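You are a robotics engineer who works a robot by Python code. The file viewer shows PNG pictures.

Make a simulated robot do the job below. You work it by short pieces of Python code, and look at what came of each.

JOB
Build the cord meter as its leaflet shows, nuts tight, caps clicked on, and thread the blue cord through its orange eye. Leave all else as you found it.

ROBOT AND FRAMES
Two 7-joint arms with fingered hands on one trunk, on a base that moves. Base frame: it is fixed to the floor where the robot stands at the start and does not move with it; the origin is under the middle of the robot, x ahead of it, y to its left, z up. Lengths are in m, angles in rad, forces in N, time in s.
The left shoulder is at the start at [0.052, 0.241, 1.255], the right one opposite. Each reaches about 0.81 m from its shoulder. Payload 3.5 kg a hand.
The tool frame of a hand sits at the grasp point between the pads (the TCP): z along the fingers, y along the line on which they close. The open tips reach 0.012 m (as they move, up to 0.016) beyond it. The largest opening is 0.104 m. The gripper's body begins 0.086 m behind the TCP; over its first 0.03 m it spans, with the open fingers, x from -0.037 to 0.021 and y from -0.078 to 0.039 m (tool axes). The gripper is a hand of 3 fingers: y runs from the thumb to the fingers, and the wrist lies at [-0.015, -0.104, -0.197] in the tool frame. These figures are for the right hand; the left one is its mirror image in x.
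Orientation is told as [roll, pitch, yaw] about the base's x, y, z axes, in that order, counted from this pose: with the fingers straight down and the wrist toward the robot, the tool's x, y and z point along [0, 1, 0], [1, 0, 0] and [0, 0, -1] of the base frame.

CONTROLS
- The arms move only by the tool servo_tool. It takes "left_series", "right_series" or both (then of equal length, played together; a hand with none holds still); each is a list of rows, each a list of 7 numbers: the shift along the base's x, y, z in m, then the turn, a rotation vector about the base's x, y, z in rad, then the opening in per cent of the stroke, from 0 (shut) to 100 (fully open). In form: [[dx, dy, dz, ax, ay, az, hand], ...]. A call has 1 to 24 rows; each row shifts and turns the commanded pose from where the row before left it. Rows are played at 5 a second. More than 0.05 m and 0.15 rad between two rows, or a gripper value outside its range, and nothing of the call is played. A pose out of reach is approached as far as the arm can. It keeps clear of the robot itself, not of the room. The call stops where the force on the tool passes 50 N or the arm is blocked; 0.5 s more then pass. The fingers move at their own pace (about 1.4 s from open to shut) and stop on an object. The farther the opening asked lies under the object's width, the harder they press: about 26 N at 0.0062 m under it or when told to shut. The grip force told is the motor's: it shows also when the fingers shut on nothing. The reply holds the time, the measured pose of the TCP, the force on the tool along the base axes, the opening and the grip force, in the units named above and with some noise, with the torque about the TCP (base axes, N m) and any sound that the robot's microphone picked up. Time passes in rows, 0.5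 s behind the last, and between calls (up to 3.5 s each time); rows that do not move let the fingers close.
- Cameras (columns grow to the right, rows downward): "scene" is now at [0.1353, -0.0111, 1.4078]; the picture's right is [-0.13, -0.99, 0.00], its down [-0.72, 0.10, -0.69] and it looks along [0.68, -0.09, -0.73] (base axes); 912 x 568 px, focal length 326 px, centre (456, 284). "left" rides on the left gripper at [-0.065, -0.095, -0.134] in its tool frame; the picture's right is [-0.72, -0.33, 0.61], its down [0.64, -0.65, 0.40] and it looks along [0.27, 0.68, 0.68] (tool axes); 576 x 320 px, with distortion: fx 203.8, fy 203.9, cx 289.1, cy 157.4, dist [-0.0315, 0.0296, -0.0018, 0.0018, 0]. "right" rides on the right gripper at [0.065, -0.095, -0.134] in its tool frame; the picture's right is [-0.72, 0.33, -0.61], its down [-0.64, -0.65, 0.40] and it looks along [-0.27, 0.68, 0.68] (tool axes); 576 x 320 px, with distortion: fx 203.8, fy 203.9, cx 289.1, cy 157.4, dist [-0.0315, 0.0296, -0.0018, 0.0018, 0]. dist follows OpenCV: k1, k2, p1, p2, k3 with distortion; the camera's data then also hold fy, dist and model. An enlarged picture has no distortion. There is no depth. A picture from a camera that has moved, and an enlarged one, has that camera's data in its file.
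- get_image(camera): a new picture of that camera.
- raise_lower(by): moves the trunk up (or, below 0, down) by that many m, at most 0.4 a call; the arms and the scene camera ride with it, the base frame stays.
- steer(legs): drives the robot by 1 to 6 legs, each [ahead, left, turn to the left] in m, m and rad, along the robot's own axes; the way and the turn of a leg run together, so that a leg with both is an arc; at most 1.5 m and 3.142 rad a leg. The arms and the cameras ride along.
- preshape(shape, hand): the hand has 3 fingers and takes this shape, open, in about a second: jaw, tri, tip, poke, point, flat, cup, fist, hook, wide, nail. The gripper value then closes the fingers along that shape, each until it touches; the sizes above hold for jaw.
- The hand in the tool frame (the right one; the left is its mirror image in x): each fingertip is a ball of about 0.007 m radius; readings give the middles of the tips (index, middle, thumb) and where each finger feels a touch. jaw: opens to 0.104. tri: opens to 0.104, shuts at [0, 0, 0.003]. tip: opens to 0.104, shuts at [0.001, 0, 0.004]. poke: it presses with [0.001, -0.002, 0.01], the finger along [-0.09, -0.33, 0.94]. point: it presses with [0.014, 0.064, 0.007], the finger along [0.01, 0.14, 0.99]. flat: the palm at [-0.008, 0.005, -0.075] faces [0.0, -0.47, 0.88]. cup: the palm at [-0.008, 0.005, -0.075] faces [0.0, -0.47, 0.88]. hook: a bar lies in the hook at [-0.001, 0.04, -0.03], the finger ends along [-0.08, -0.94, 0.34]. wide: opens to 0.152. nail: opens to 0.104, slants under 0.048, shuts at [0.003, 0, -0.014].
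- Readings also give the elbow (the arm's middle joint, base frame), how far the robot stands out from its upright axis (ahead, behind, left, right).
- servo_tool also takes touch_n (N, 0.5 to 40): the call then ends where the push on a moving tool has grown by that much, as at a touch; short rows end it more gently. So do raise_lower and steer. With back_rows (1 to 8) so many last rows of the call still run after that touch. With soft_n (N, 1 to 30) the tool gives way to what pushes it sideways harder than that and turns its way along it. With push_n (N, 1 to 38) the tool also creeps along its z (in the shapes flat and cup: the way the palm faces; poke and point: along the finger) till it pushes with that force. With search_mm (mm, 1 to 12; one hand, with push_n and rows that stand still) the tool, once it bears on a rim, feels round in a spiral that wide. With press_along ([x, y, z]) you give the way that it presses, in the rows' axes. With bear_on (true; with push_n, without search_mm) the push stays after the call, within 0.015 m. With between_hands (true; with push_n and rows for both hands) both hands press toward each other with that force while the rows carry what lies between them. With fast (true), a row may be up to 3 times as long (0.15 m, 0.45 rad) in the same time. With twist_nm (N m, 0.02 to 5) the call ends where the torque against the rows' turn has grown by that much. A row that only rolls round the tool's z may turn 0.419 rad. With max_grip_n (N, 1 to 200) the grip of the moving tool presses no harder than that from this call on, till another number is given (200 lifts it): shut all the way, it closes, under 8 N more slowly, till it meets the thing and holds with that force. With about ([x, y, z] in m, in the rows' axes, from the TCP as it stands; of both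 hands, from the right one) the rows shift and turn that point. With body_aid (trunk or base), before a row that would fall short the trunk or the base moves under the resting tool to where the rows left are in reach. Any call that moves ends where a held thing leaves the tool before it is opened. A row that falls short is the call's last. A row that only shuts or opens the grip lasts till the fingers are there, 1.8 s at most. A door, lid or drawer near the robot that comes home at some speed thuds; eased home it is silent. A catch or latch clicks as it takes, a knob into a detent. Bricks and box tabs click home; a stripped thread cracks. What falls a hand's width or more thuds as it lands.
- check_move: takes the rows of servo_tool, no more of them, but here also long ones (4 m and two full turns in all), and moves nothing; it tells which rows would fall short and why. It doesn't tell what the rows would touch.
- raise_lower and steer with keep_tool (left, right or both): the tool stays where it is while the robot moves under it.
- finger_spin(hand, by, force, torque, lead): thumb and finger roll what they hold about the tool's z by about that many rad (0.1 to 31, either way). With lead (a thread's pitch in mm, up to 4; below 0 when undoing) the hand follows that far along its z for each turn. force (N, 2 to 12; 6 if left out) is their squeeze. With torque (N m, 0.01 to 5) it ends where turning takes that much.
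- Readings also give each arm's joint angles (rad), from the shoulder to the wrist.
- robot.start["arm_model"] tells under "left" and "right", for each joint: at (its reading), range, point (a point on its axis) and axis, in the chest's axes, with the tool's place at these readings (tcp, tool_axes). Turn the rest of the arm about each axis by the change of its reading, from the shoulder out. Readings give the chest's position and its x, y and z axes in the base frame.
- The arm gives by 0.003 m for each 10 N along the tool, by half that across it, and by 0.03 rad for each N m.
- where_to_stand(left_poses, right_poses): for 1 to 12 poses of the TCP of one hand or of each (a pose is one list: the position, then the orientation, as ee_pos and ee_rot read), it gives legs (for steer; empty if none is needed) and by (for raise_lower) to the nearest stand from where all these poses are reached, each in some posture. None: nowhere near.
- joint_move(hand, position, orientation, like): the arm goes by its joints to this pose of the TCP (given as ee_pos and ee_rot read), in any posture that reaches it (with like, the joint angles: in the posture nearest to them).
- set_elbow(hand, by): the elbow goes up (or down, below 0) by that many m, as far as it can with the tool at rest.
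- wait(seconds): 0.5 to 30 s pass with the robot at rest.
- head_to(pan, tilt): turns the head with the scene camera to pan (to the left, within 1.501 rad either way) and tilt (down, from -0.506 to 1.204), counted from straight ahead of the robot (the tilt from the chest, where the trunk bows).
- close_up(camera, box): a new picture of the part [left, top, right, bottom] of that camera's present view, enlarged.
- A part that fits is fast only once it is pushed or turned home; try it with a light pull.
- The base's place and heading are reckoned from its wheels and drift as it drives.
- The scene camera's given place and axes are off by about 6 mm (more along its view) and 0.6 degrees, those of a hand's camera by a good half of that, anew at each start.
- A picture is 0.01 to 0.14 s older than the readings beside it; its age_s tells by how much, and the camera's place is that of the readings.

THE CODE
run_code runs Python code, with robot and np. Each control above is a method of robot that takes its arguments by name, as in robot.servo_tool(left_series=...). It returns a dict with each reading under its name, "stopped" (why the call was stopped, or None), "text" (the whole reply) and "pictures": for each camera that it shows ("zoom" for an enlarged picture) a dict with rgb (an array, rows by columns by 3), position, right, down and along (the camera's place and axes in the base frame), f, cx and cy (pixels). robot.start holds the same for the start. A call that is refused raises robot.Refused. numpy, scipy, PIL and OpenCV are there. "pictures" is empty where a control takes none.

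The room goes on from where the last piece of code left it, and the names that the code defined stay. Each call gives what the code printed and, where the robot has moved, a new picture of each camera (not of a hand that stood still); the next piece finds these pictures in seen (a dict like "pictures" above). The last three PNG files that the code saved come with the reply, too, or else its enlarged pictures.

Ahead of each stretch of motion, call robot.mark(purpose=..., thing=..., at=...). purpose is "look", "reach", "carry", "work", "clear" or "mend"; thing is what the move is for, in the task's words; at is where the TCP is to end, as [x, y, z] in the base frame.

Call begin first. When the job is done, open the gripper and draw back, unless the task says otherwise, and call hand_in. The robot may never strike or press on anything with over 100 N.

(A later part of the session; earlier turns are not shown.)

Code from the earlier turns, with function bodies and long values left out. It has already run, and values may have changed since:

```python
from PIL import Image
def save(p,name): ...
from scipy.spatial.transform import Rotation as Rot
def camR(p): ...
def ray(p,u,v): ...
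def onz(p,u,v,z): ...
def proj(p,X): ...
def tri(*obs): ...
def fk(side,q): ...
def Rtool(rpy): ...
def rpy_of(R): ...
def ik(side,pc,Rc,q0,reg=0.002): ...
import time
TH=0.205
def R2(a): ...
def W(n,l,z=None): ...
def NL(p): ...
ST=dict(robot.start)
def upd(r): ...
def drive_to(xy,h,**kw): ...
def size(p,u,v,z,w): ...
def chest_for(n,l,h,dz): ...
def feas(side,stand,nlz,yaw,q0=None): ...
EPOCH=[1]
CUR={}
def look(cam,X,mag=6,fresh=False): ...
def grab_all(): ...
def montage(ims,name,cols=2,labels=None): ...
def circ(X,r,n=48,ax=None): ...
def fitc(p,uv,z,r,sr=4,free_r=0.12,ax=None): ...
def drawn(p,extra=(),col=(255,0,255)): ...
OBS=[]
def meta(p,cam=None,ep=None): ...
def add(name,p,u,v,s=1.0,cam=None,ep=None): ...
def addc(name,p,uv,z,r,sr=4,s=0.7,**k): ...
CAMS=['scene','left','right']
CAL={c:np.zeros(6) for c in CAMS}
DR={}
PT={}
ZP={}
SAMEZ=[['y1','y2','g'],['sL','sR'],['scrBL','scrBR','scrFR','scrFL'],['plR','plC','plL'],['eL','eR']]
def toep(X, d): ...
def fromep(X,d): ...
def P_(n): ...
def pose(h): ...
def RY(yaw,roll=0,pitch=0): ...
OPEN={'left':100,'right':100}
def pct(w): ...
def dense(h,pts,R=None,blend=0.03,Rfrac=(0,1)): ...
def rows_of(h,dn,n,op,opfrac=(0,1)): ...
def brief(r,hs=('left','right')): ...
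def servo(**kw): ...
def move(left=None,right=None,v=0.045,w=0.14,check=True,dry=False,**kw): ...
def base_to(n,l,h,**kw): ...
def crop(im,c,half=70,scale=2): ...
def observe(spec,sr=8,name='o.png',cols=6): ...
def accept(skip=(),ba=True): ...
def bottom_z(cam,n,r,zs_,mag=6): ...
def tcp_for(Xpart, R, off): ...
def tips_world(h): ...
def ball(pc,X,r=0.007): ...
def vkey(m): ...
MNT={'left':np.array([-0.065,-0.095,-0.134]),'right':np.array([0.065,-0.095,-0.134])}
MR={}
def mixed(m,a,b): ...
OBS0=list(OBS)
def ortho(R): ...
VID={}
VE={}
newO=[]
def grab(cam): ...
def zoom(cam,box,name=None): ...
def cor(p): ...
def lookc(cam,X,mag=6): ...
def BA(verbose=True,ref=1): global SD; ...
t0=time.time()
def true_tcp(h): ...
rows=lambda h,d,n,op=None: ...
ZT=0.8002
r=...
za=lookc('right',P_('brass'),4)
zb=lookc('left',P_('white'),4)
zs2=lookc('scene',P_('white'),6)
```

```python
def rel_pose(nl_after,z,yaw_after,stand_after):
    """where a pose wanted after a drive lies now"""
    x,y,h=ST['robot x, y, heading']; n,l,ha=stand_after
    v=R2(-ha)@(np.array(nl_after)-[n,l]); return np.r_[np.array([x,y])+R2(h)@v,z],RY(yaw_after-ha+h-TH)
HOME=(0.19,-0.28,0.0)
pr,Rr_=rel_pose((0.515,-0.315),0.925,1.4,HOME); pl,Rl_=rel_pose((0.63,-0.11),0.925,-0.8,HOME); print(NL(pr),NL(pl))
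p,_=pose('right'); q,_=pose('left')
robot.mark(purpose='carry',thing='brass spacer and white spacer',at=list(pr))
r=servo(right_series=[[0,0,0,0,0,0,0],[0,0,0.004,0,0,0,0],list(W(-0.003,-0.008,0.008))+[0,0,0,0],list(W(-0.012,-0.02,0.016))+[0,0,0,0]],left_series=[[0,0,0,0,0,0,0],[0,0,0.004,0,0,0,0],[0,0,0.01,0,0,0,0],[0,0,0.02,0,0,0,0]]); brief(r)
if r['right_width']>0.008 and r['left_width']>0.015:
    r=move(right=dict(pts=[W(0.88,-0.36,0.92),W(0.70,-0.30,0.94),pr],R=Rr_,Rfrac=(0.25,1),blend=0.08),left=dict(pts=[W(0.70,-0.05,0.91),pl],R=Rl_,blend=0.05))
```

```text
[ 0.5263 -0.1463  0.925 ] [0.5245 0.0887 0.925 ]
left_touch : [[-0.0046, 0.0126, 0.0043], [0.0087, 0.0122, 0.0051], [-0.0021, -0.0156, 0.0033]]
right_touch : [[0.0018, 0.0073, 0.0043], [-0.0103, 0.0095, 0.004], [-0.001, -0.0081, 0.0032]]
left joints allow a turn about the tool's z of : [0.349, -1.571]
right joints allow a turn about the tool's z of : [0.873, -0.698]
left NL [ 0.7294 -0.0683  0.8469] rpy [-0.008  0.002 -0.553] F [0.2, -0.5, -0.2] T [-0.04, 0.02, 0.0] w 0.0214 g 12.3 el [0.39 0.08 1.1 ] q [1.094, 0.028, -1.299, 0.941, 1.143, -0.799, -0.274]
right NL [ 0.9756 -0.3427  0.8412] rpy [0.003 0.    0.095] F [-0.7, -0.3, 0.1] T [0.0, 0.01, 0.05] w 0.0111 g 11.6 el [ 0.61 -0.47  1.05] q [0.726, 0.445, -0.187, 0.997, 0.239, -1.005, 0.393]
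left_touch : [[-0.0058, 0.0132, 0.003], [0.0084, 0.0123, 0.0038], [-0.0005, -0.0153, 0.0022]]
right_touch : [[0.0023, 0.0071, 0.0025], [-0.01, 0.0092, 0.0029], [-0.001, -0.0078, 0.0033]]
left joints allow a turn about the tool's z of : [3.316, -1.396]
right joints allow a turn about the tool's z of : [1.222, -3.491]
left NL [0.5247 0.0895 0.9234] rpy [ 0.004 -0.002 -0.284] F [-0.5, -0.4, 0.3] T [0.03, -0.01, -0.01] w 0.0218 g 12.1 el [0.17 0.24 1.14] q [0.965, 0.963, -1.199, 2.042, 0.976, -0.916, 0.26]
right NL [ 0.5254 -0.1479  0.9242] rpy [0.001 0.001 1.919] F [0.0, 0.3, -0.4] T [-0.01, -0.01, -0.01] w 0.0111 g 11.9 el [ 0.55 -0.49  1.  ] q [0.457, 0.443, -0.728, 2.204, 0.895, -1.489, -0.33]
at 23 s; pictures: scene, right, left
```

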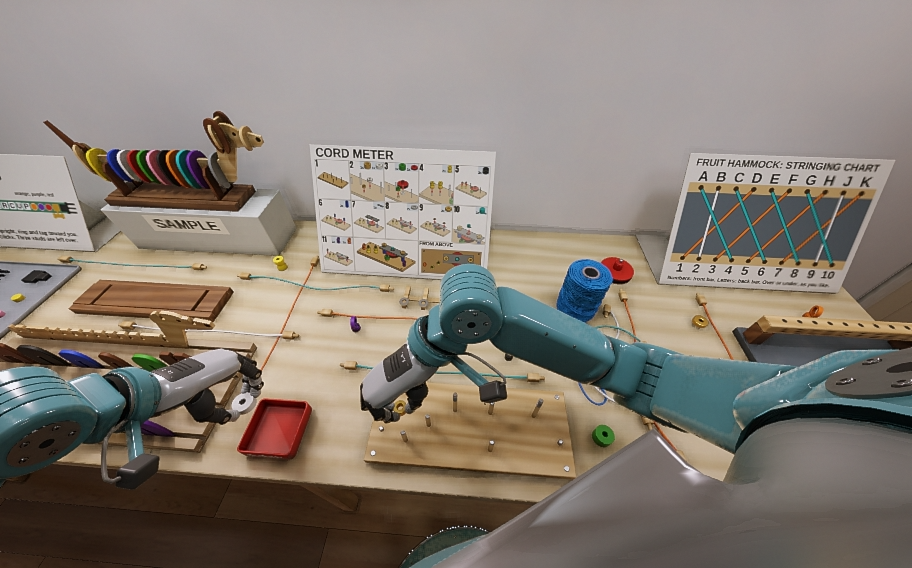

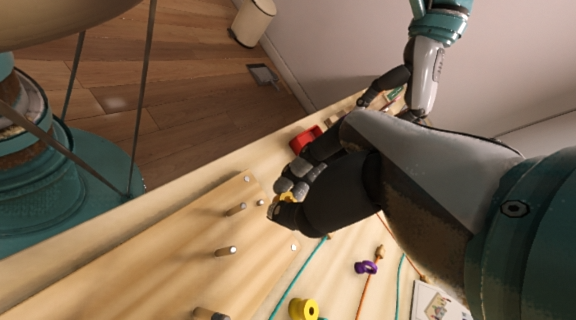

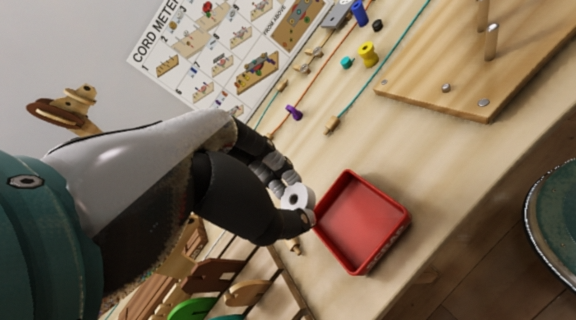

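```python
OBS[:]=[(o[0]+'_0',)+o[1:] if o[0] in('brass','white') else o for o in OBS]
for n in('brass','white'): PT[n+'_0']=PT.pop(n)
ZP['white_0']=ZP.pop('white')
observe({'right':['y1','y2','eL','scrFL','scrBL','yel1'],'left':['eL','scrFL','y1','yel1','teal','scrBL']},sr=14)
```

```text
at 23 s; pictures: o.png
```

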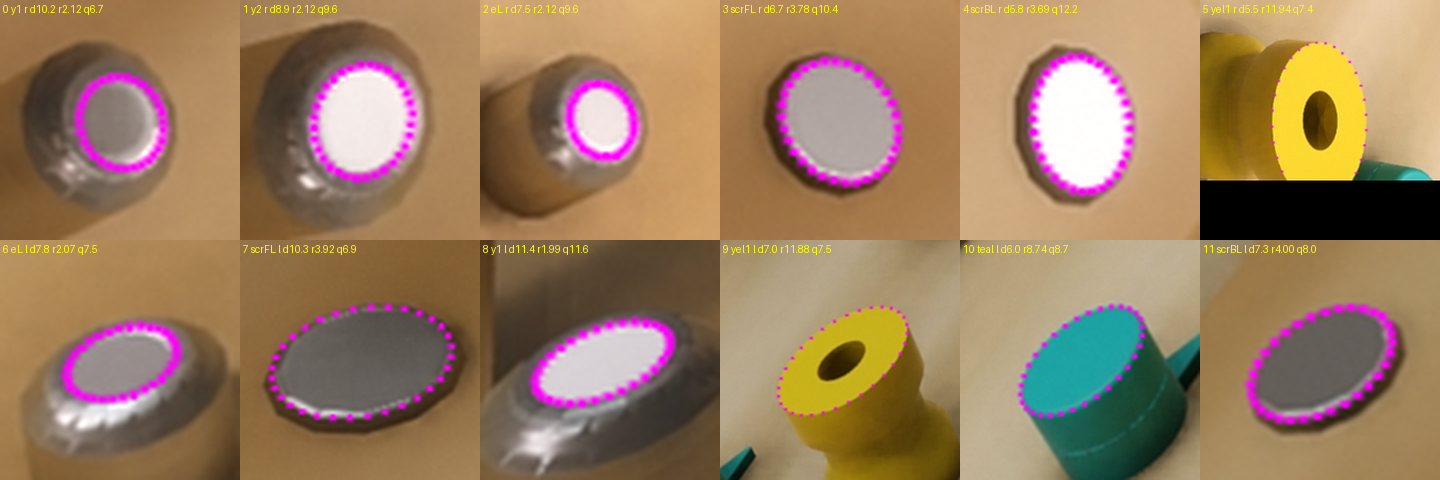

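```python
accept(ba=False); BA(2)
robot.mark(purpose='carry',thing='brass spacer',at=list(W(0.515,-0.315,0.925)))
r=base_to(*HOME)
r=upd(robot.head_to(pan=0.0,tilt=1.0))
```

```text
scene [-2.58  0.42  1.06  5.28  7.57  5.56] sd [1.3 1.3 1.4 1.8 2.  1.9]
left [ 1.06 -0.77  0.95 -0.05 -5.4   1.61] sd [0.8 0.6 0.7 1.6 1.5 1.6]
right [-0.39 -0.14 -0.65  1.    3.85  2.51] sd [0.8 0.7 0.7 1.8 1.7 1.6]
ep 2 [ 0.18 -0.23  0.05 -0.03 -0.03 -0.41] rms mm 0.07 worst [('y1', 'right', 0.2), ('y2', 'scene', 0.17), ('plL', 'left', 0.16)]
base [ 0.1885 -0.2754] -0.013 t 25.2
left_touch : [[-0.0052, 0.0134, 0.0024], [0.0087, 0.012, 0.0038], [-0.0009, -0.015, 0.0027]]
right_touch : [[0.0009, 0.0069, 0.0036], [-0.0101, 0.009, 0.0029], [-0.0019, -0.0067, 0.0026]]
left NL [ 0.6277 -0.1126  0.924 ] rpy [ 0.002 -0.001 -0.811] F [-0.3, 0.7, -0.9] T [0.02, 0.02, 0.0] w 0.0217 g 11.9 el [0.4  0.19 1.14] q [0.965, 0.963, -1.199, 2.042, 0.977, -0.918, 0.26]
right NL [ 0.5103 -0.3188  0.924 ] rpy [-0.001  0.     1.396] F [0.0, 0.0, -0.1] T [-0.02, 0.01, -0.03] w 0.0112 g 11.9 el [ 0.36 -0.63  1.  ] q [0.457, 0.442, -0.726, 2.203, 0.895, -1.487, -0.33]
at 26 s; pictures: scene, right, left
```

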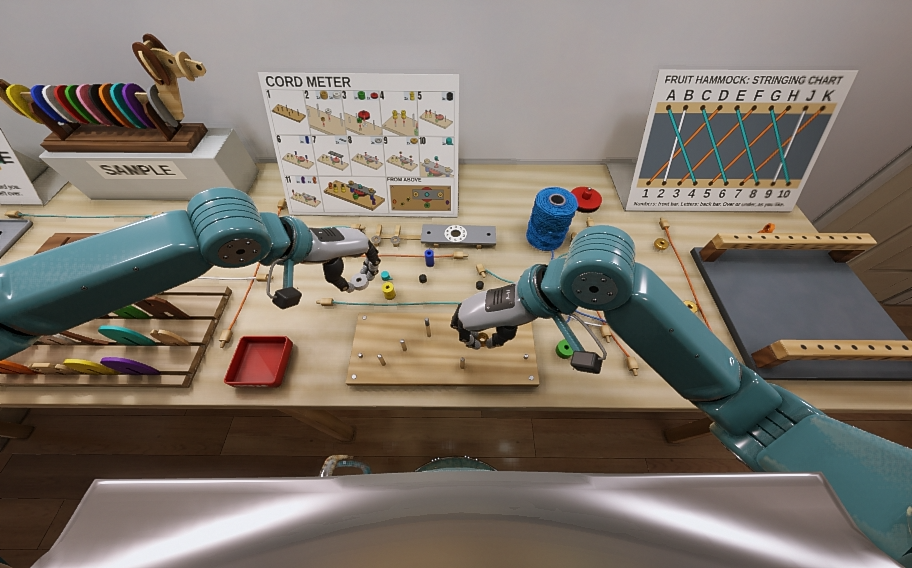

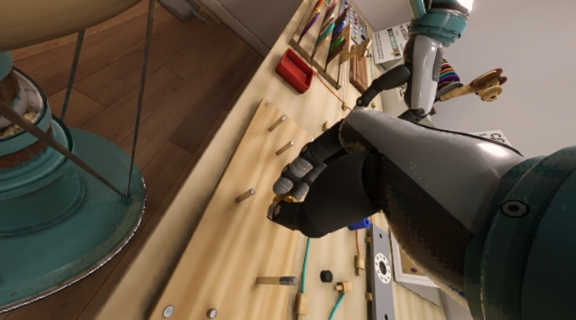

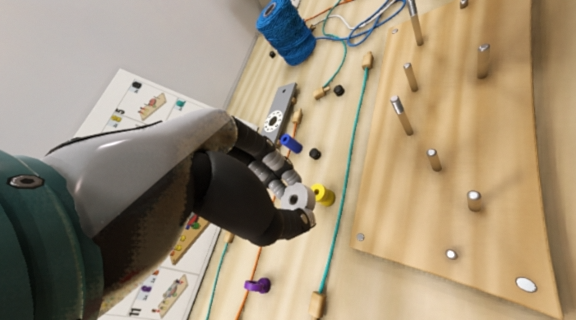

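```python
observe({'scene':['y1','y2','g','sL','eL','eR','scrFL','scrFR','scrBL'],'right':['g','y1','y2','sR','eR','scrFR'],'left':['g','ax','sL','y2','y1','eL','scrFL','scrBL']},sr=16)
pr,Rr_=pose('right'); pl,Rl_=pose('left')
za=lookc('right',pr+Rr_@[-0.002,0,0.001],6); zb=lookc('left',pl+Rl_@[0.002,0,0.001],4); zs2=lookc('scene',pr,6); zs3=lookc('scene',pl,6)
montage([za,zb,drawn(zs2).crop((312,204,600,364)).resize((576,320),Image.LANCZOS),drawn(zs3).crop((312,204,600,364)).resize((576,320),Image.LANCZOS)],'a1.png')
```

```text
at 26 s; pictures: o.png, a1.png
```

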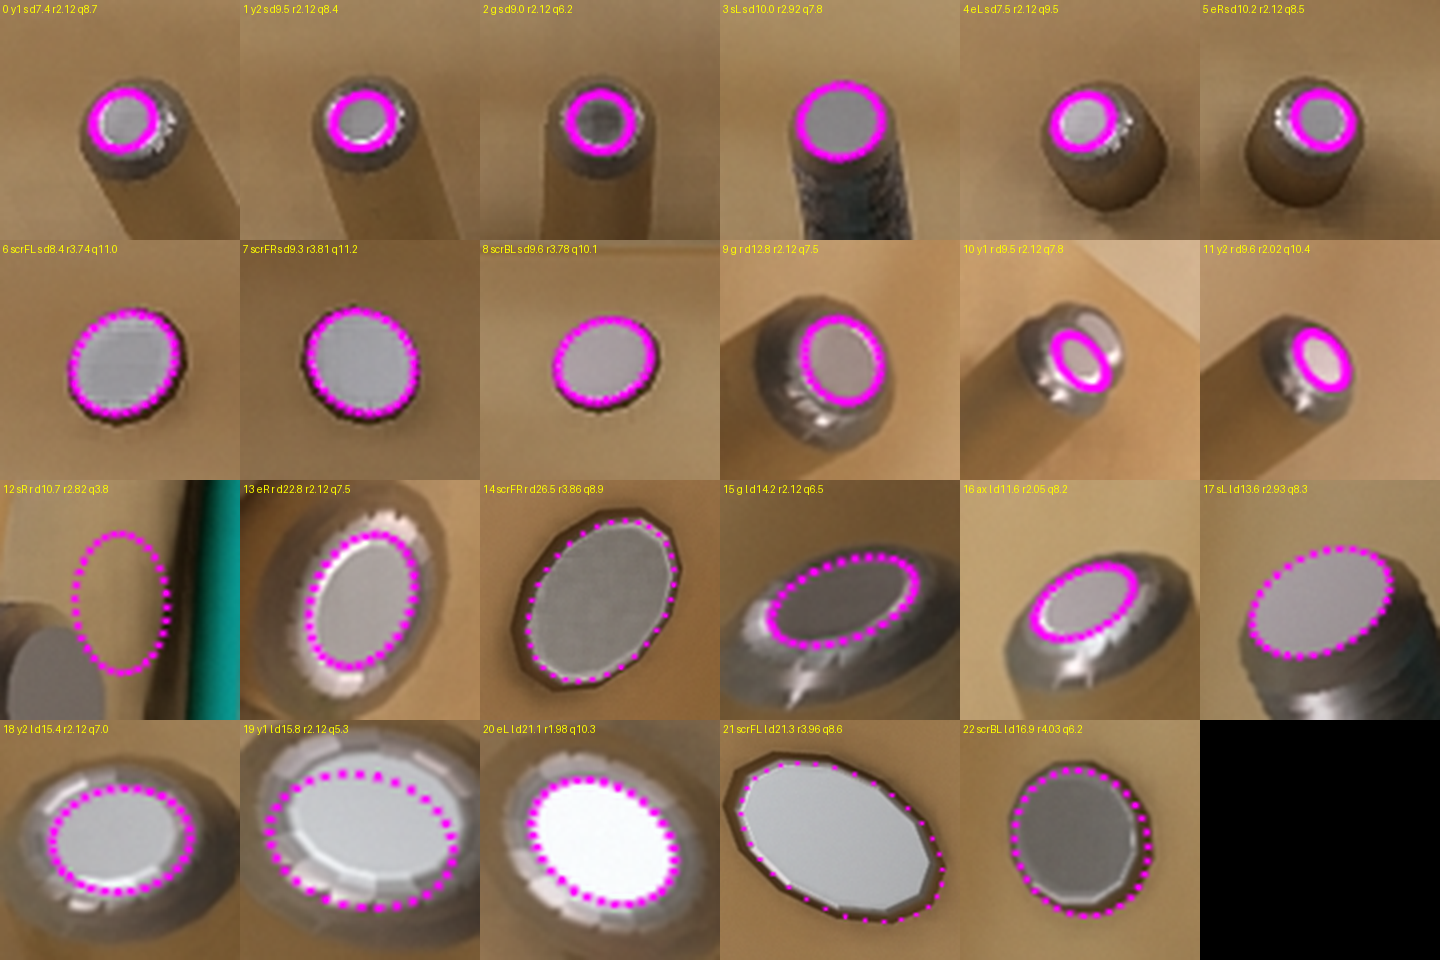

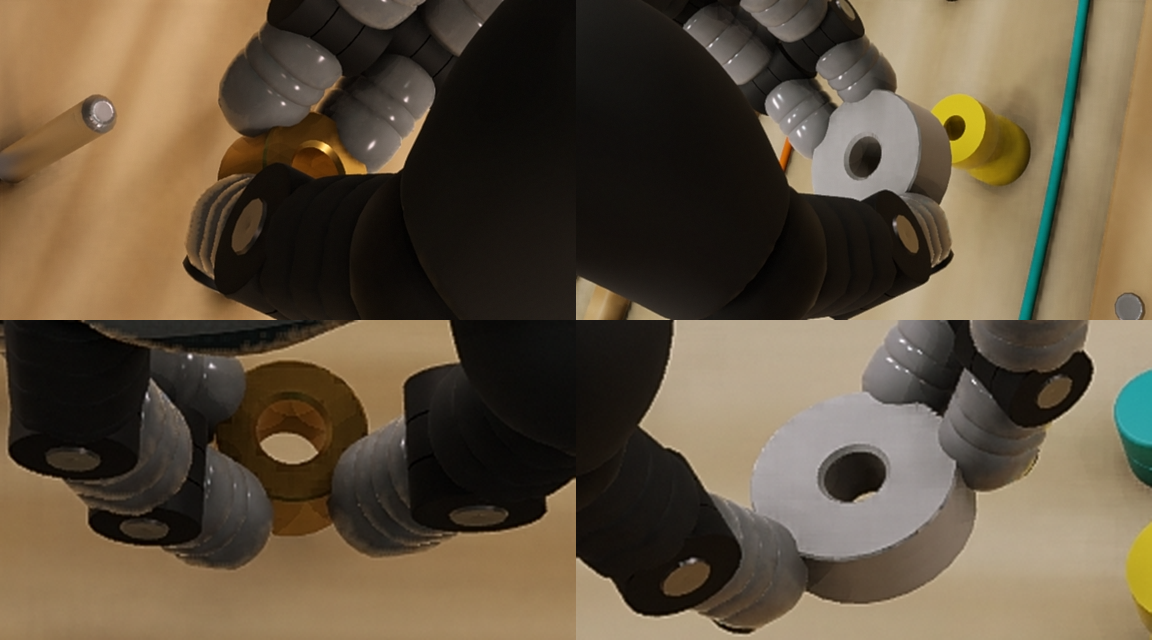

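```python
accept(skip=(12,19,21,22))
def see_circle(cam,X,r,sr=14,ax=None,fr=0.04):
    mag=6; z=lookc(cam,X,mag)
    if z is None: return None
    zc=cor(z); rp=r*z['f']/np.dot(X-zc['position'],zc['along'])
    lim=120 if cam!='scene' else 220
    if rp>lim: z=lookc(cam,X,6*lim/rp); zc=cor(z); rp=r*z['f']/np.dot(X-zc['position'],zc['along'])
    uv=proj(zc,X); c,rr,q=fitc(zc,uv,X[2],r,sr,free_r=fr,ax=ax)
    tile=crop(drawn(zc),c,int(max(40,rp*1.7)),1).resize((360,360),Image.LANCZOS)
    return zc,c,rr,q,tile
def held(h,off,r,cams,sr=14,name='h.png',usez=True):
    """off: guess of the part's top centre in the tool frame. returns world position"""
    p,R=true_tcp(h); X=p+R@np.array(off); ob=[];tiles=[];lab=[]
    for cam in cams:
        s=see_circle(cam,X,r,sr)
        if s is None: continue
        zc,c,rr,q,t=s; ob.append((zc,c[0],c[1])); Y=onz(zc,c[0],c[1],X[2]); tiles.append(t); lab.append(f'{cam} r{rr*1e3:.2f} q{q:.1f}')
        print(cam,'on z: NL',NL(Y),'tool',R.T@(Y-p),'r',round(rr,5))
    montage(tiles,name,3,lab)
    if len(ob)>1:
        Y,e=tri(*ob); print('tri NL',NL(Y),'tool',R.T@(Y-p),e)
    return Y,R.T@(Y-p)
Yb,offb=held('right',(-0.0025,0.001,0.0008),0.010,['scene','right'])
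Yw,offw=held('left',(0.002,0.0,0.0008),0.0147,['scene','left'],name='h2.png')
print(NL(P_('g')),NL(P_('ax')),NL(true_tcp('right')[0]),NL(pose('right')[0]))
```

```text
ep 3 [ 0.39 -2.95 -0.02 -0.03 -0.01 -6.81] rms mm 0.18 worst [('y2', 'scene', 0.33), ('y1', 'scene', 0.33), ('eL', 'scene', 0.3)]
scene on z: NL [ 0.5169 -0.3199  0.9244] tool [-0.0069  0.0006  0.0008] r 0.00972
right on z: NL [ 0.5126 -0.3204  0.9244] tool [-0.0027 -0.0006  0.0008] r 0.00965
tri NL [ 0.5155 -0.3196  0.923 ] tool [-0.0054  0.0007  0.0021] [0.0019, 0.0019]
scene on z: NL [ 0.6301 -0.112   0.9223] tool [ 0.0024 -0.0003  0.0008] r 0.0145
left on z: NL [ 0.6305 -0.1134  0.9223] tool [0.0017 0.001  0.0008] r 0.01446
tri NL [ 0.6282 -0.1129  0.9251] tool [ 0.0003 -0.0009 -0.002 ] [0.0, 0.0]
[ 0.5084 -0.2902  0.8572] [ 0.5693 -0.2915  0.8617] [ 0.5101 -0.3193  0.9252] [ 0.5101 -0.3192  0.9241]
at 26 s; pictures: h.png, h2.png
```

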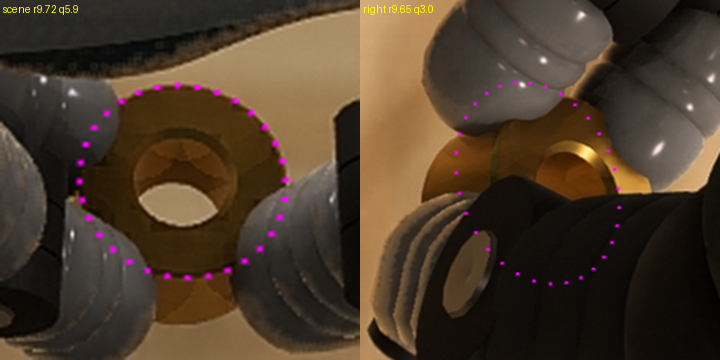

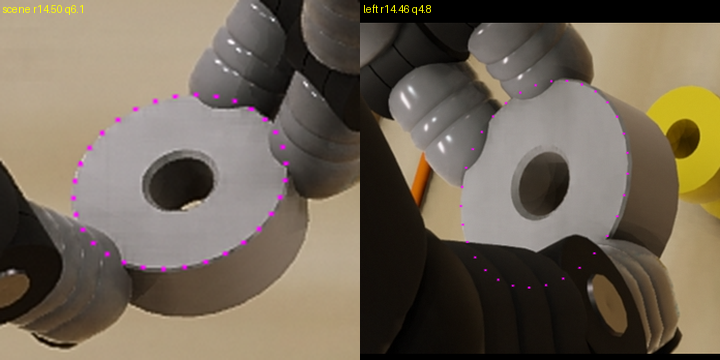

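```python
p,R=true_tcp('right')
zr_=lookc('right',p+R@[-0.005,0,0],6); zrc=cor(zr_)
zs_=see_circle('scene',Yb,0.010)
c,rr,q=fitc(zrc,(305,172),0.925,0.0052,10,free_r=0.08); print(c,rr,q)
Y,e=tri((zrc,*c),(zs_[0],*zs_[1])); print(NL(Y),R.T@(Y-p),e)
im=drawn(zrc,[proj(zrc,circ(Y,.01,96)),proj(zrc,circ(Y-[0,0,.012],.01,96))]+[ball(zrc,p+R@np.array(t)) for t in ST['right_fingertips']]).crop((144,40,444,300)).resize((900,780),Image.LANCZOS)
im2=drawn(zs_[0],[proj(zs_[0],circ(Y-[0,0,.012],.01,96))]+[ball(zs_[0],p+R@np.array(t)) for t in ST['right_fingertips']]); 
montage([im,crop(im2,zs_[1],130,3)],'a1.png'); print(ST['right_fingertips'])
```

```text
[296.9327 160.7258] 0.00488893526924778 4.3301610205687915
[ 0.5166 -0.3198  0.9251] [-0.0065  0.0007  0.    ] [0.0001, 0.0001]
[[0.0054, 0.0069, 0.003], [-0.0115, 0.0129, 0.0025], [0.0007, -0.013, 0.0033]]
at 26 s; pictures: a1.png
```

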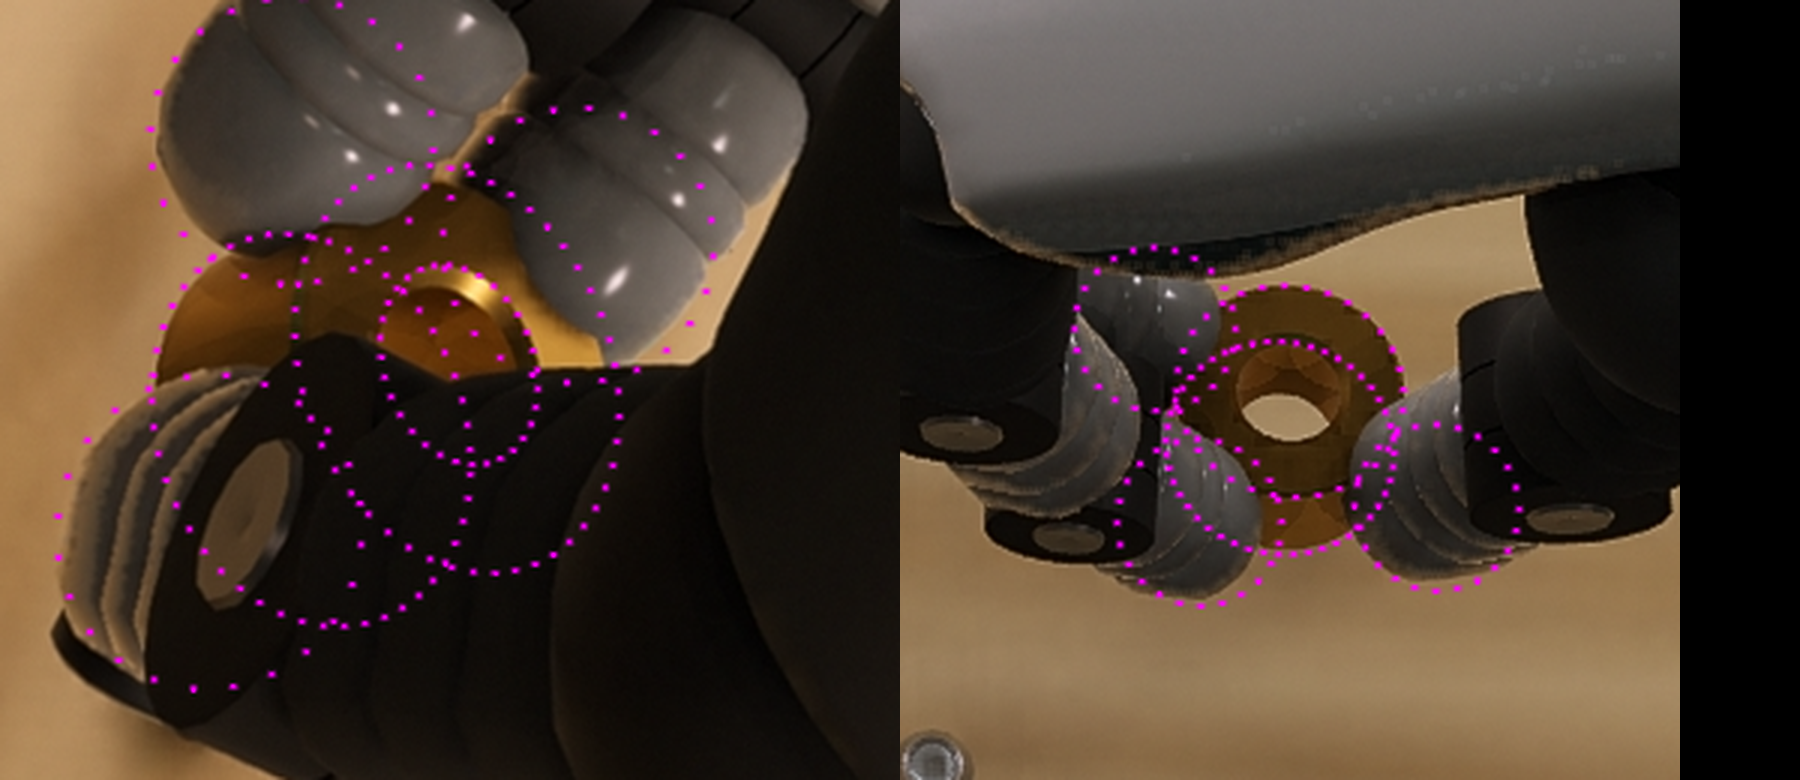

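```python
offb=R.T@(Y-p)
def shift(h,ds,**kw):
    p=pose(h)[0]; spec={k:kw.pop(k) for k in('R','op','blend','Rfrac','opfrac') if k in kw}
    return move(**{h:dict(pts=[p+np.array(d) for d in ds],**spec)},**kw)
d=P_('g')+[0,0,0.015]-Y
robot.mark(purpose='carry',thing='brass spacer',at=list(pose('right')[0]+d-[0,0,0.041]))
r=shift('right',[[d[0],d[1],d[2]+0.02],d],v=0.025,blend=0.02)
observe({'scene':['y1','y2','sL','eL','scrFL','scrFR'],'right':['g','y1','y2','eR','scrFR','sR'],'left':['g','ax','sL','y2','y1','eL']},sr=10)
```

```text
left_touch : [[-0.0052, 0.0127, 0.0028], [0.0083, 0.012, 0.0039], [-0.0009, -0.0148, 0.0031]]
right_touch : [[0.0015, 0.0079, 0.003], [-0.0085, 0.009, 0.0029], [-0.0019, -0.0076, 0.0031]]
right joints allow a turn about the tool's z of : [1.047, -3.491]
right NL [ 0.5019 -0.2895  0.8718] rpy [-0.001  0.     1.396] F [0.9, 0.7, -0.8] T [0.03, 0.01, -0.04] w 0.0104 g 11.8 el [ 0.34 -0.61  0.99] q [0.389, 0.386, -0.829, 2.082, 0.763, -1.356, -0.379]
eR right out of view
scrFR right out of view
sR right out of view
at 28 s; pictures: scene, right, o.png
```

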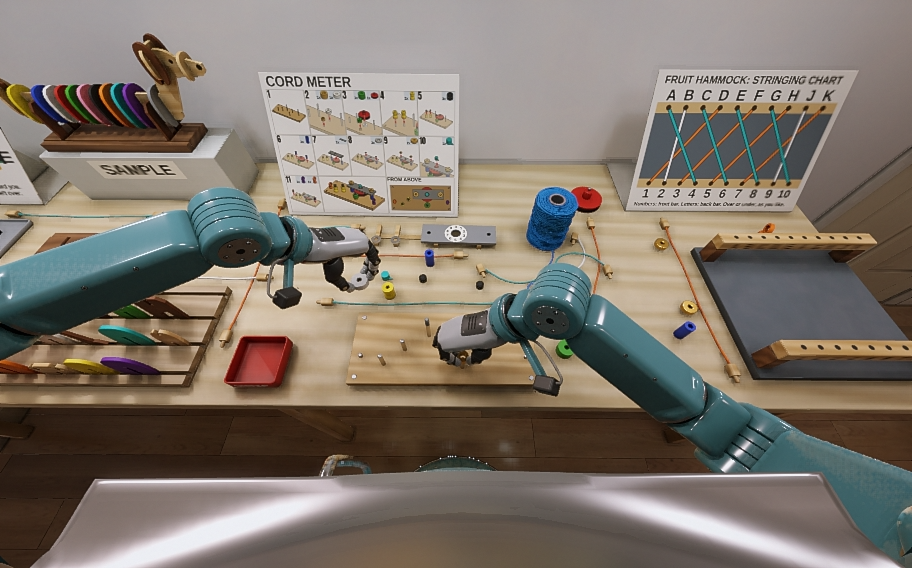

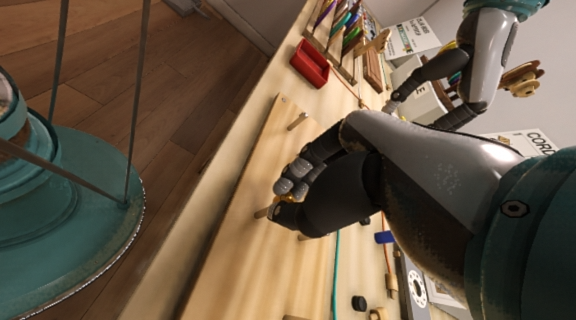

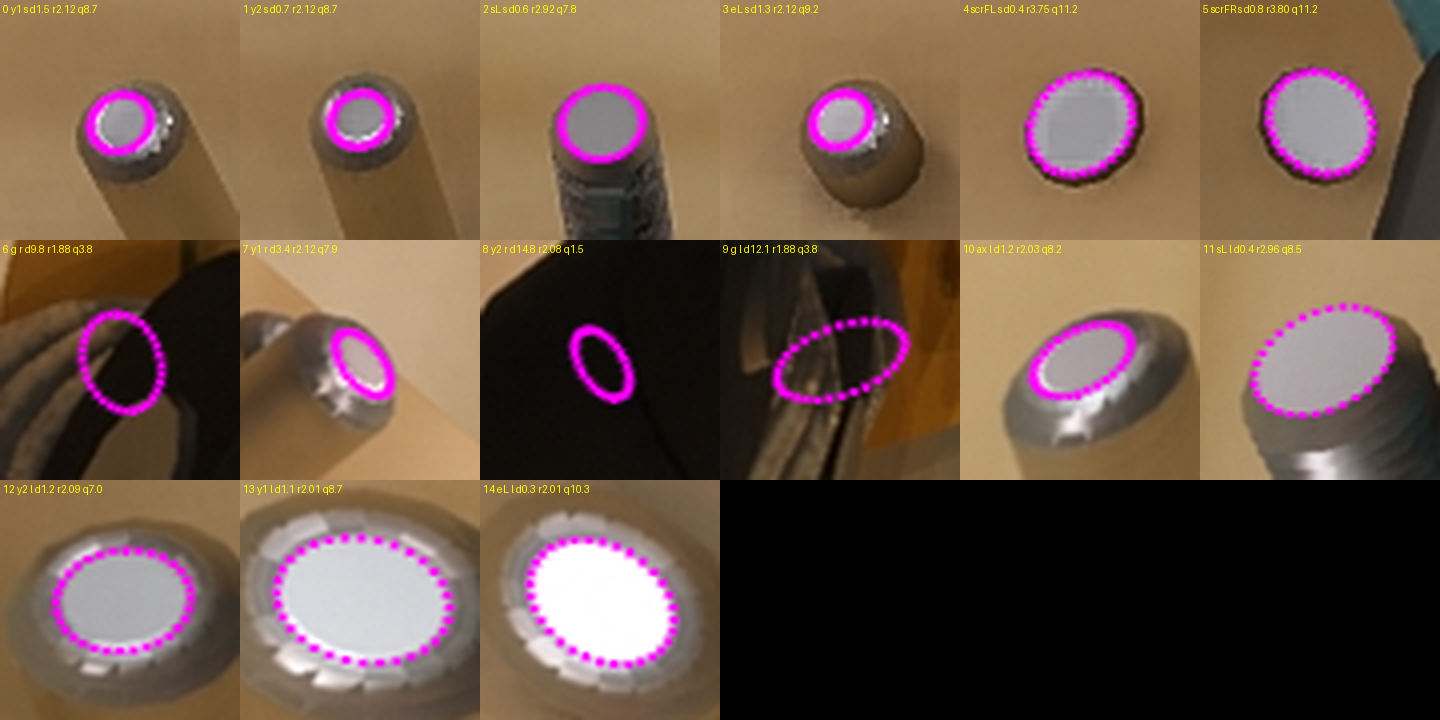

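```python
accept(skip=(6,8,9))
Yb,o_=held('right',offb,0.010,['scene'],sr=16)
print('err',NL(P_('g')-Yb),ST['right_fingertips'])
zs2=lookc('scene',Yb,6); zl2=lookc('left',Yb,6); zr2=lookc('right',Yb,6)
ov=lambda z:drawn(z,[proj(cor(z),circ(Yb,.01,64)),proj(cor(z),circ(Yb-[0,0,.012],.01,64))])
montage([crop(drawn(zs2),proj(cor(zs2),Yb),80,4),ov(zl2),ov(zr2)],'a1.png',3)
```

```text
ep 3 [ 0.55 -3.02 -0.01 -0.03 -0.   -6.83] rms mm 0.17 worst [('y2', 'scene', 0.34), ('y2', 'scene', 0.32), ('y1', 'scene', 0.31)]
scene on z: NL [ 0.5084 -0.2905  0.8728] tool [-0.0066  0.0003  0.    ] r 0.00972
err [ 0.0002  0.0003 -0.0156] [[0.0054, 0.0069, 0.003], [-0.0115, 0.0129, 0.0025], [0.0007, -0.013, 0.0033]]
at 28 s; pictures: h.png, a1.png
```

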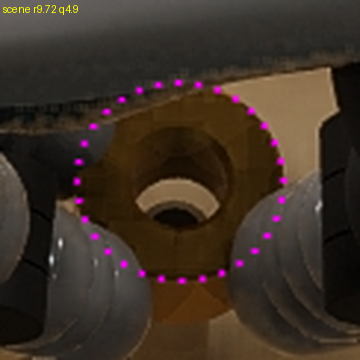

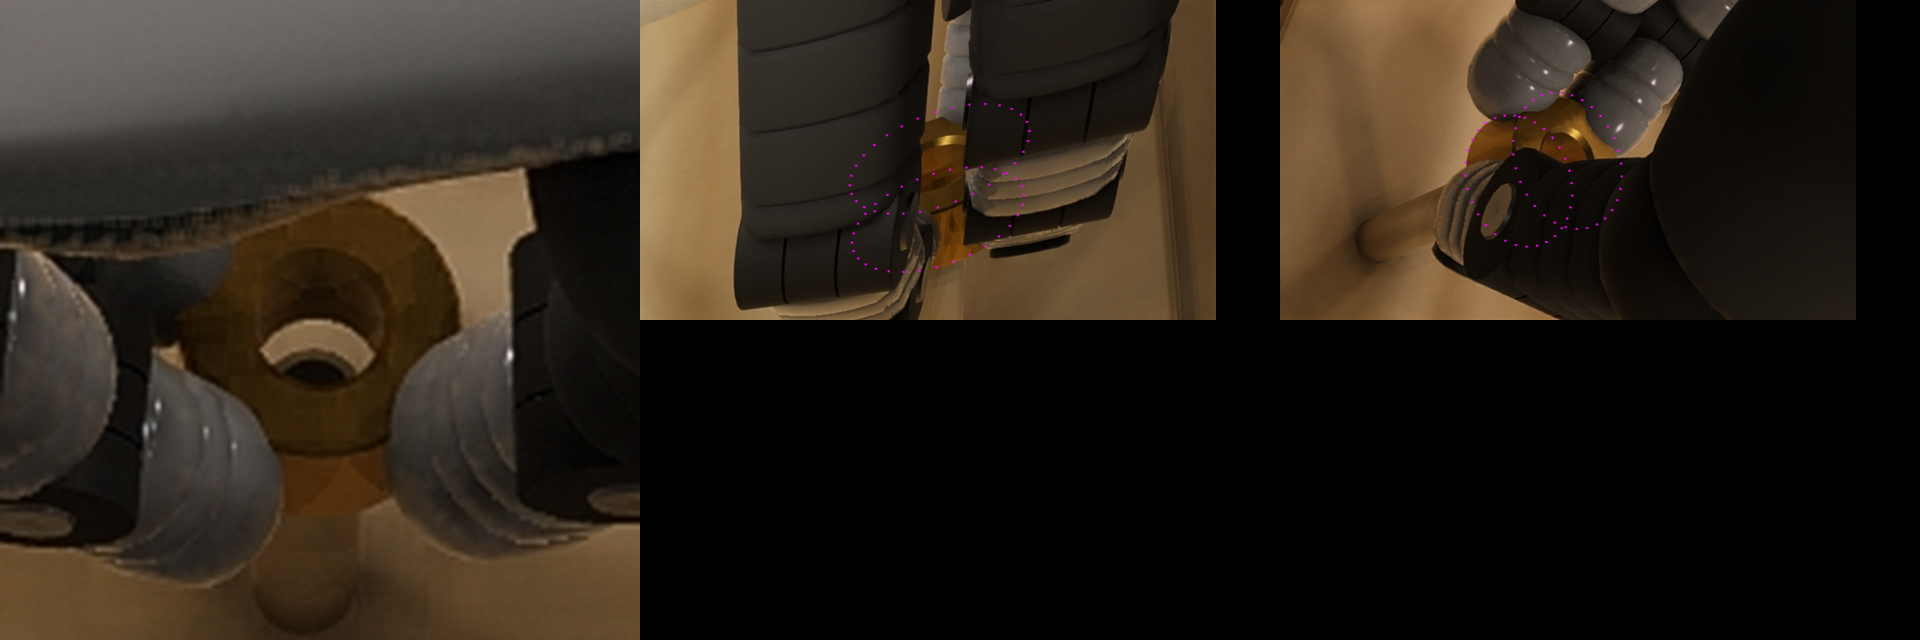

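```python
robot.mark(purpose='carry',thing='brass spacer',at=list(pose('right')[0]+[0,0,-0.0435]))
r=servo(right_series=[list(W(0.0002,0.0003,-0.002))+[0,0,0,0]]+rows('right',[0,0,-0.008],3)+rows('right',[0,0,-0.030],6)+rows('right',[0,0,-0.0035],2),touch_n=5); brief(r,['right'])
```

```text
left_touch : [[-0.0055, 0.0131, 0.0032], [0.0078, 0.0121, 0.0036], [-0.002, -0.0146, 0.0033]]
right_touch : [[0.0022, 0.006, 0.0031], [-0.0078, 0.0085, 0.0033], [-0.0013, -0.0095, 0.0043]]
right joints allow a turn about the tool's z of : [1.047, -3.316]
right NL [ 0.5028 -0.2887  0.828 ] rpy [-0.001  0.     1.396] F [-0.6, -1.0, 1.0] T [-0.04, -0.01, 0.0] w 0.0094 g 12.3 el [ 0.33 -0.61  0.98] q [0.344, 0.391, -0.857, 1.97, 0.738, -1.232, -0.459]
at 30 s; pictures: scene, right
```

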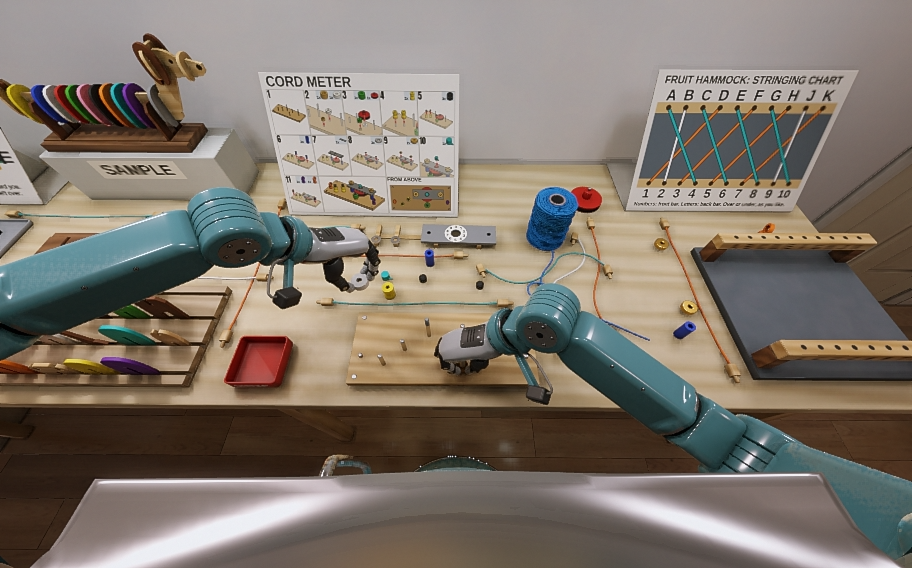

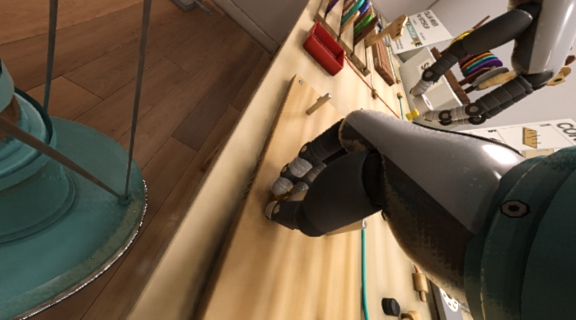

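```python
def opento(h,w,**kw):
    return servo(**{h+'_series':[[0,0,0,0,0,0,pct(w)]]},**kw)
p=pose('right')[0]
robot.mark(purpose='clear',thing='brass spacer',at=list(p+[0,0,0.05]))
r=servo(right_series=[[0,0,0,0,0,0,pct(0.036)],[0,0,0.015,0,0,0,pct(0.038)],[0,0,0.035,0,0,0,pct(0.04)]])
pl,Rl_=true_tcp('left'); offw=np.array([0.001,-0.0005,-0.0005])
d=P_('ax')+[0,0,0.016]-(pl+Rl_@offw); q=pose('left')[0]
gp=NL(P_('green'))
robot.mark(purpose='carry',thing='white spacer',at=list(q+d))
r=move(right=dict(pts=[W(0.505,-0.31,0.925),W(gp[0]-0.003,gp[1],0.915),W(gp[0],gp[1],0.87)],R=RY(1.3),op=pct(0.05),blend=0.04),
       left=dict(pts=[q+[d[0],d[1],-0.005],q+d],blend=0.025))
observe({'scene':['g','y1','eL','scrFL','scrFR','eR','green'],'right':['green','eR','scrFR','g','sR'],'left':['g','sL','sR','scrBR','eR']},sr=10)
```

```text
left_touch : [[-0.0048, 0.0129, 0.0043], [0.0087, 0.0116, 0.0041], [-0.0019, -0.0156, 0.0035]]
left joints allow a turn about the tool's z of : [3.491, -1.222]
right joints allow a turn about the tool's z of : [2.094, -3.142]
left NL [ 0.5703 -0.2921  0.8774] rpy [ 0.002 -0.001 -0.811] F [0.6, 0.2, -1.0] T [-0.02, -0.02, -0.01] w 0.021 g 12.0 el [0.44 0.07 1.05] q [0.853, 0.436, -1.337, 1.988, 0.468, -1.182, 0.653]
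right NL [ 0.5413 -0.4843  0.8685] rpy [ 0.    -0.002  1.304] F [0.3, -0.8, -0.2] T [0.02, 0.03, 0.0] w 0.0486 g 0.1 el [ 0.29 -0.73  1.05] q [0.199, 0.819, -0.398, 2.035, 1.23, -1.223, -0.749]
at 35 s; pictures: scene, right, left, o.png
```

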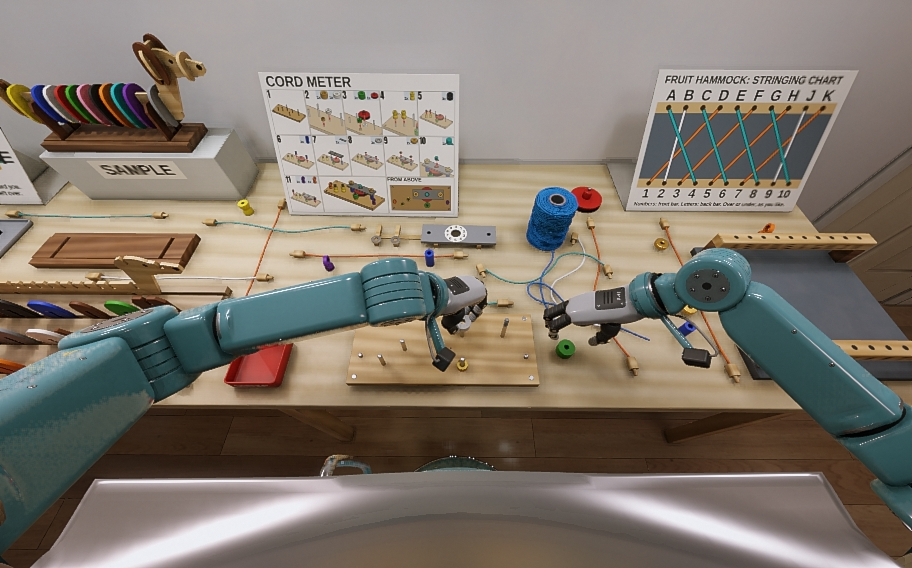

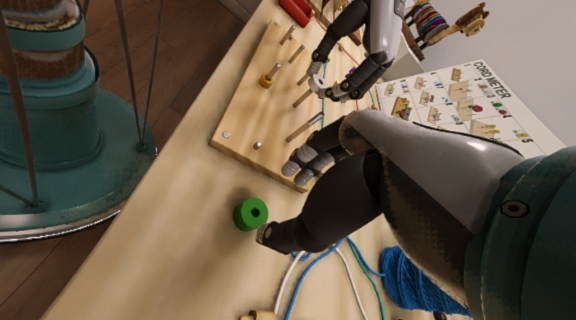

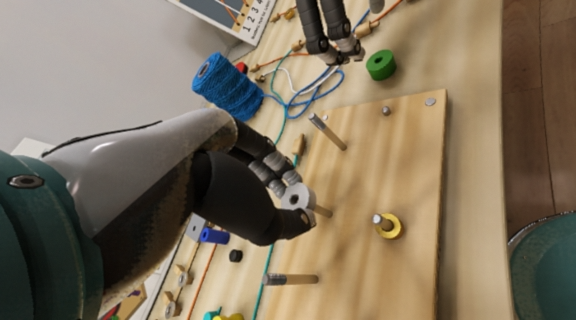

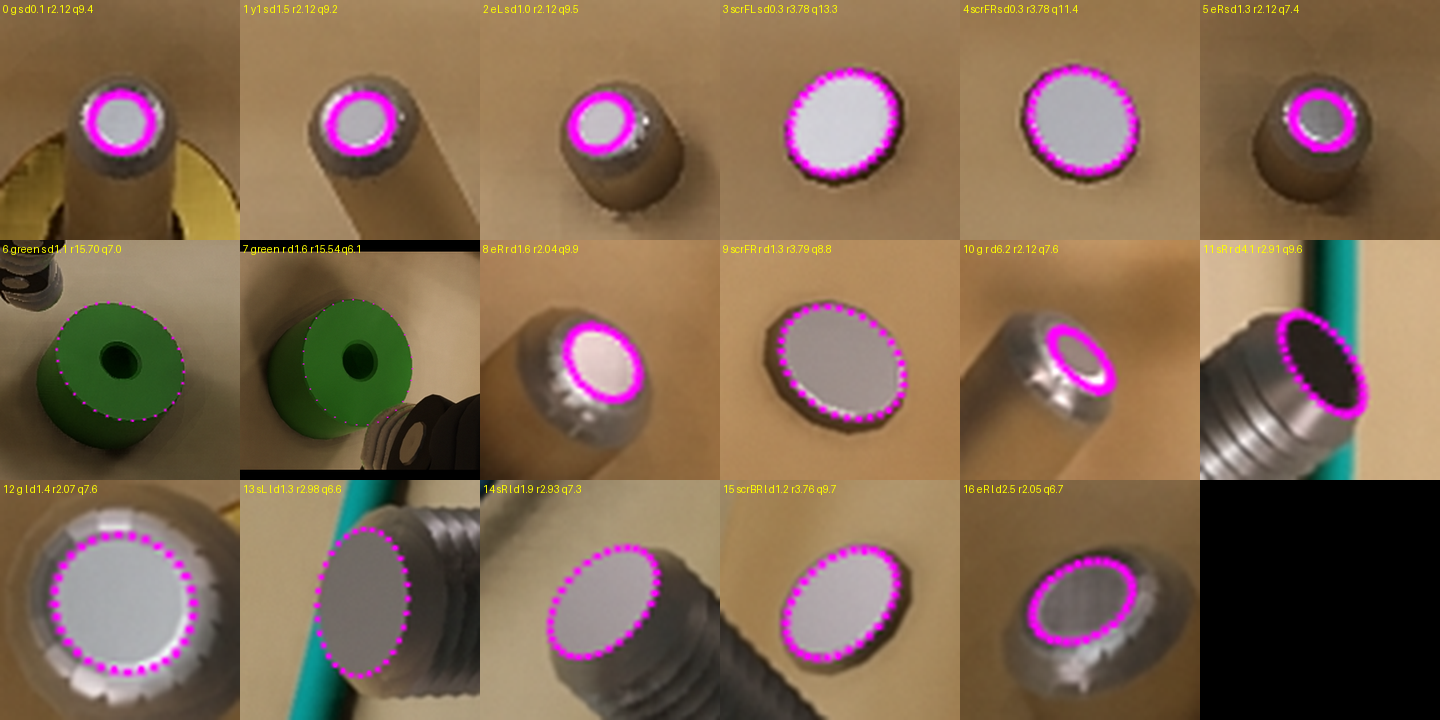

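```python
accept()
Yw,o_=held('left',offw,0.0147,['scene','left','right'],sr=12)
print('err',NL(P_('ax')-Yw))
```

```text
ep 3 [ 0.56 -2.92 -0.04 -0.02 -0.01 -7.35] rms mm 0.17 worst [('g', 'right', 0.41), ('y1', 'scene', 0.34), ('y1', 'scene', 0.33)]
scene on z: NL [ 0.5698 -0.2921  0.8775] tool [ 0.0002 -0.0001 -0.0005] r 0.01446
left on z: NL [ 0.5699 -0.2915  0.8775] tool [ 0.0006 -0.0005 -0.0005] r 0.01466
right on z: NL [ 0.5699 -0.2905  0.8775] tool [ 0.0013 -0.0012 -0.0005] r 0.0151
tri NL [ 0.5695 -0.2917  0.878 ] tool [ 0.0002 -0.0006 -0.001 ] [0.0003, 0.0003, 0.0001]
err [ 0.0001  0.0003 -0.0165]
at 35 s; pictures: h.png
```

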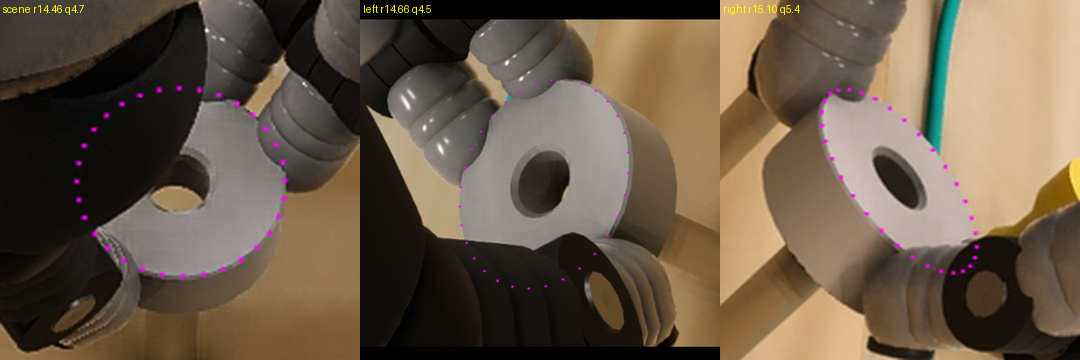

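```python
pr,Rr_=true_tcp('right'); tg=tcp_for(P_('green'),Rr_,(-0.001,0)); tg[2]=0.8155; dg=tg-pr; print(NL(dg),NL(P_('green')))
dl=[list(W(0.0001,0.0003,-0.003)),[0,0,-0.003],[0,0,-0.003]]+[[0,0,-0.005]]*7+[[0,0,-0.003],[0,0,-0.0015]]
n=len(dl); fr=np.array([d[2] for d in dl]); fr=fr/fr.sum()
robot.mark(purpose='carry',thing='white spacer',at=list(pose('left')[0]+[0,0,-0.0485]))
r=servo(left_series=[list(d)+[0,0,0,0] for d in dl],right_series=[[dg[0]/4*(i<4),dg[1]/4*(i<4),dg[2]*fr[i],0,0,0,OPEN['right']] for i in range(n)],touch_n=5); brief(r)
```

```text
[-0.0002 -0.0011 -0.0542] [ 0.5419 -0.4859  0.8208]
left_touch : [[-0.0047, 0.0126, 0.0038], [0.0079, 0.011, 0.0036], [-0.0011, -0.0154, 0.0029]]
left joints allow a turn about the tool's z of : [3.316, -1.571]
right joints allow a turn about the tool's z of : [1.745, -3.491]
left NL [ 0.5689 -0.2912  0.8295] rpy [ 0.002 -0.001 -0.811] F [0.2, -0.2, 0.2] T [-0.02, 0.0, -0.02] w 0.0201 g 12.6 el [0.43 0.06 1.04] q [0.794, 0.429, -1.386, 1.871, 0.393, -1.052, 0.648]
right NL [ 0.5409 -0.4859  0.8157] rpy [0.002 0.002 1.299] F [0.5, -0.3, 1.0] T [0.03, 0.0, -0.01] w 0.0486 g 0.1 el [ 0.28 -0.71  1.03] q [0.161, 0.764, -0.447, 1.895, 1.19, -1.127, -0.869]
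at 37 s; pictures: scene, right, left
```

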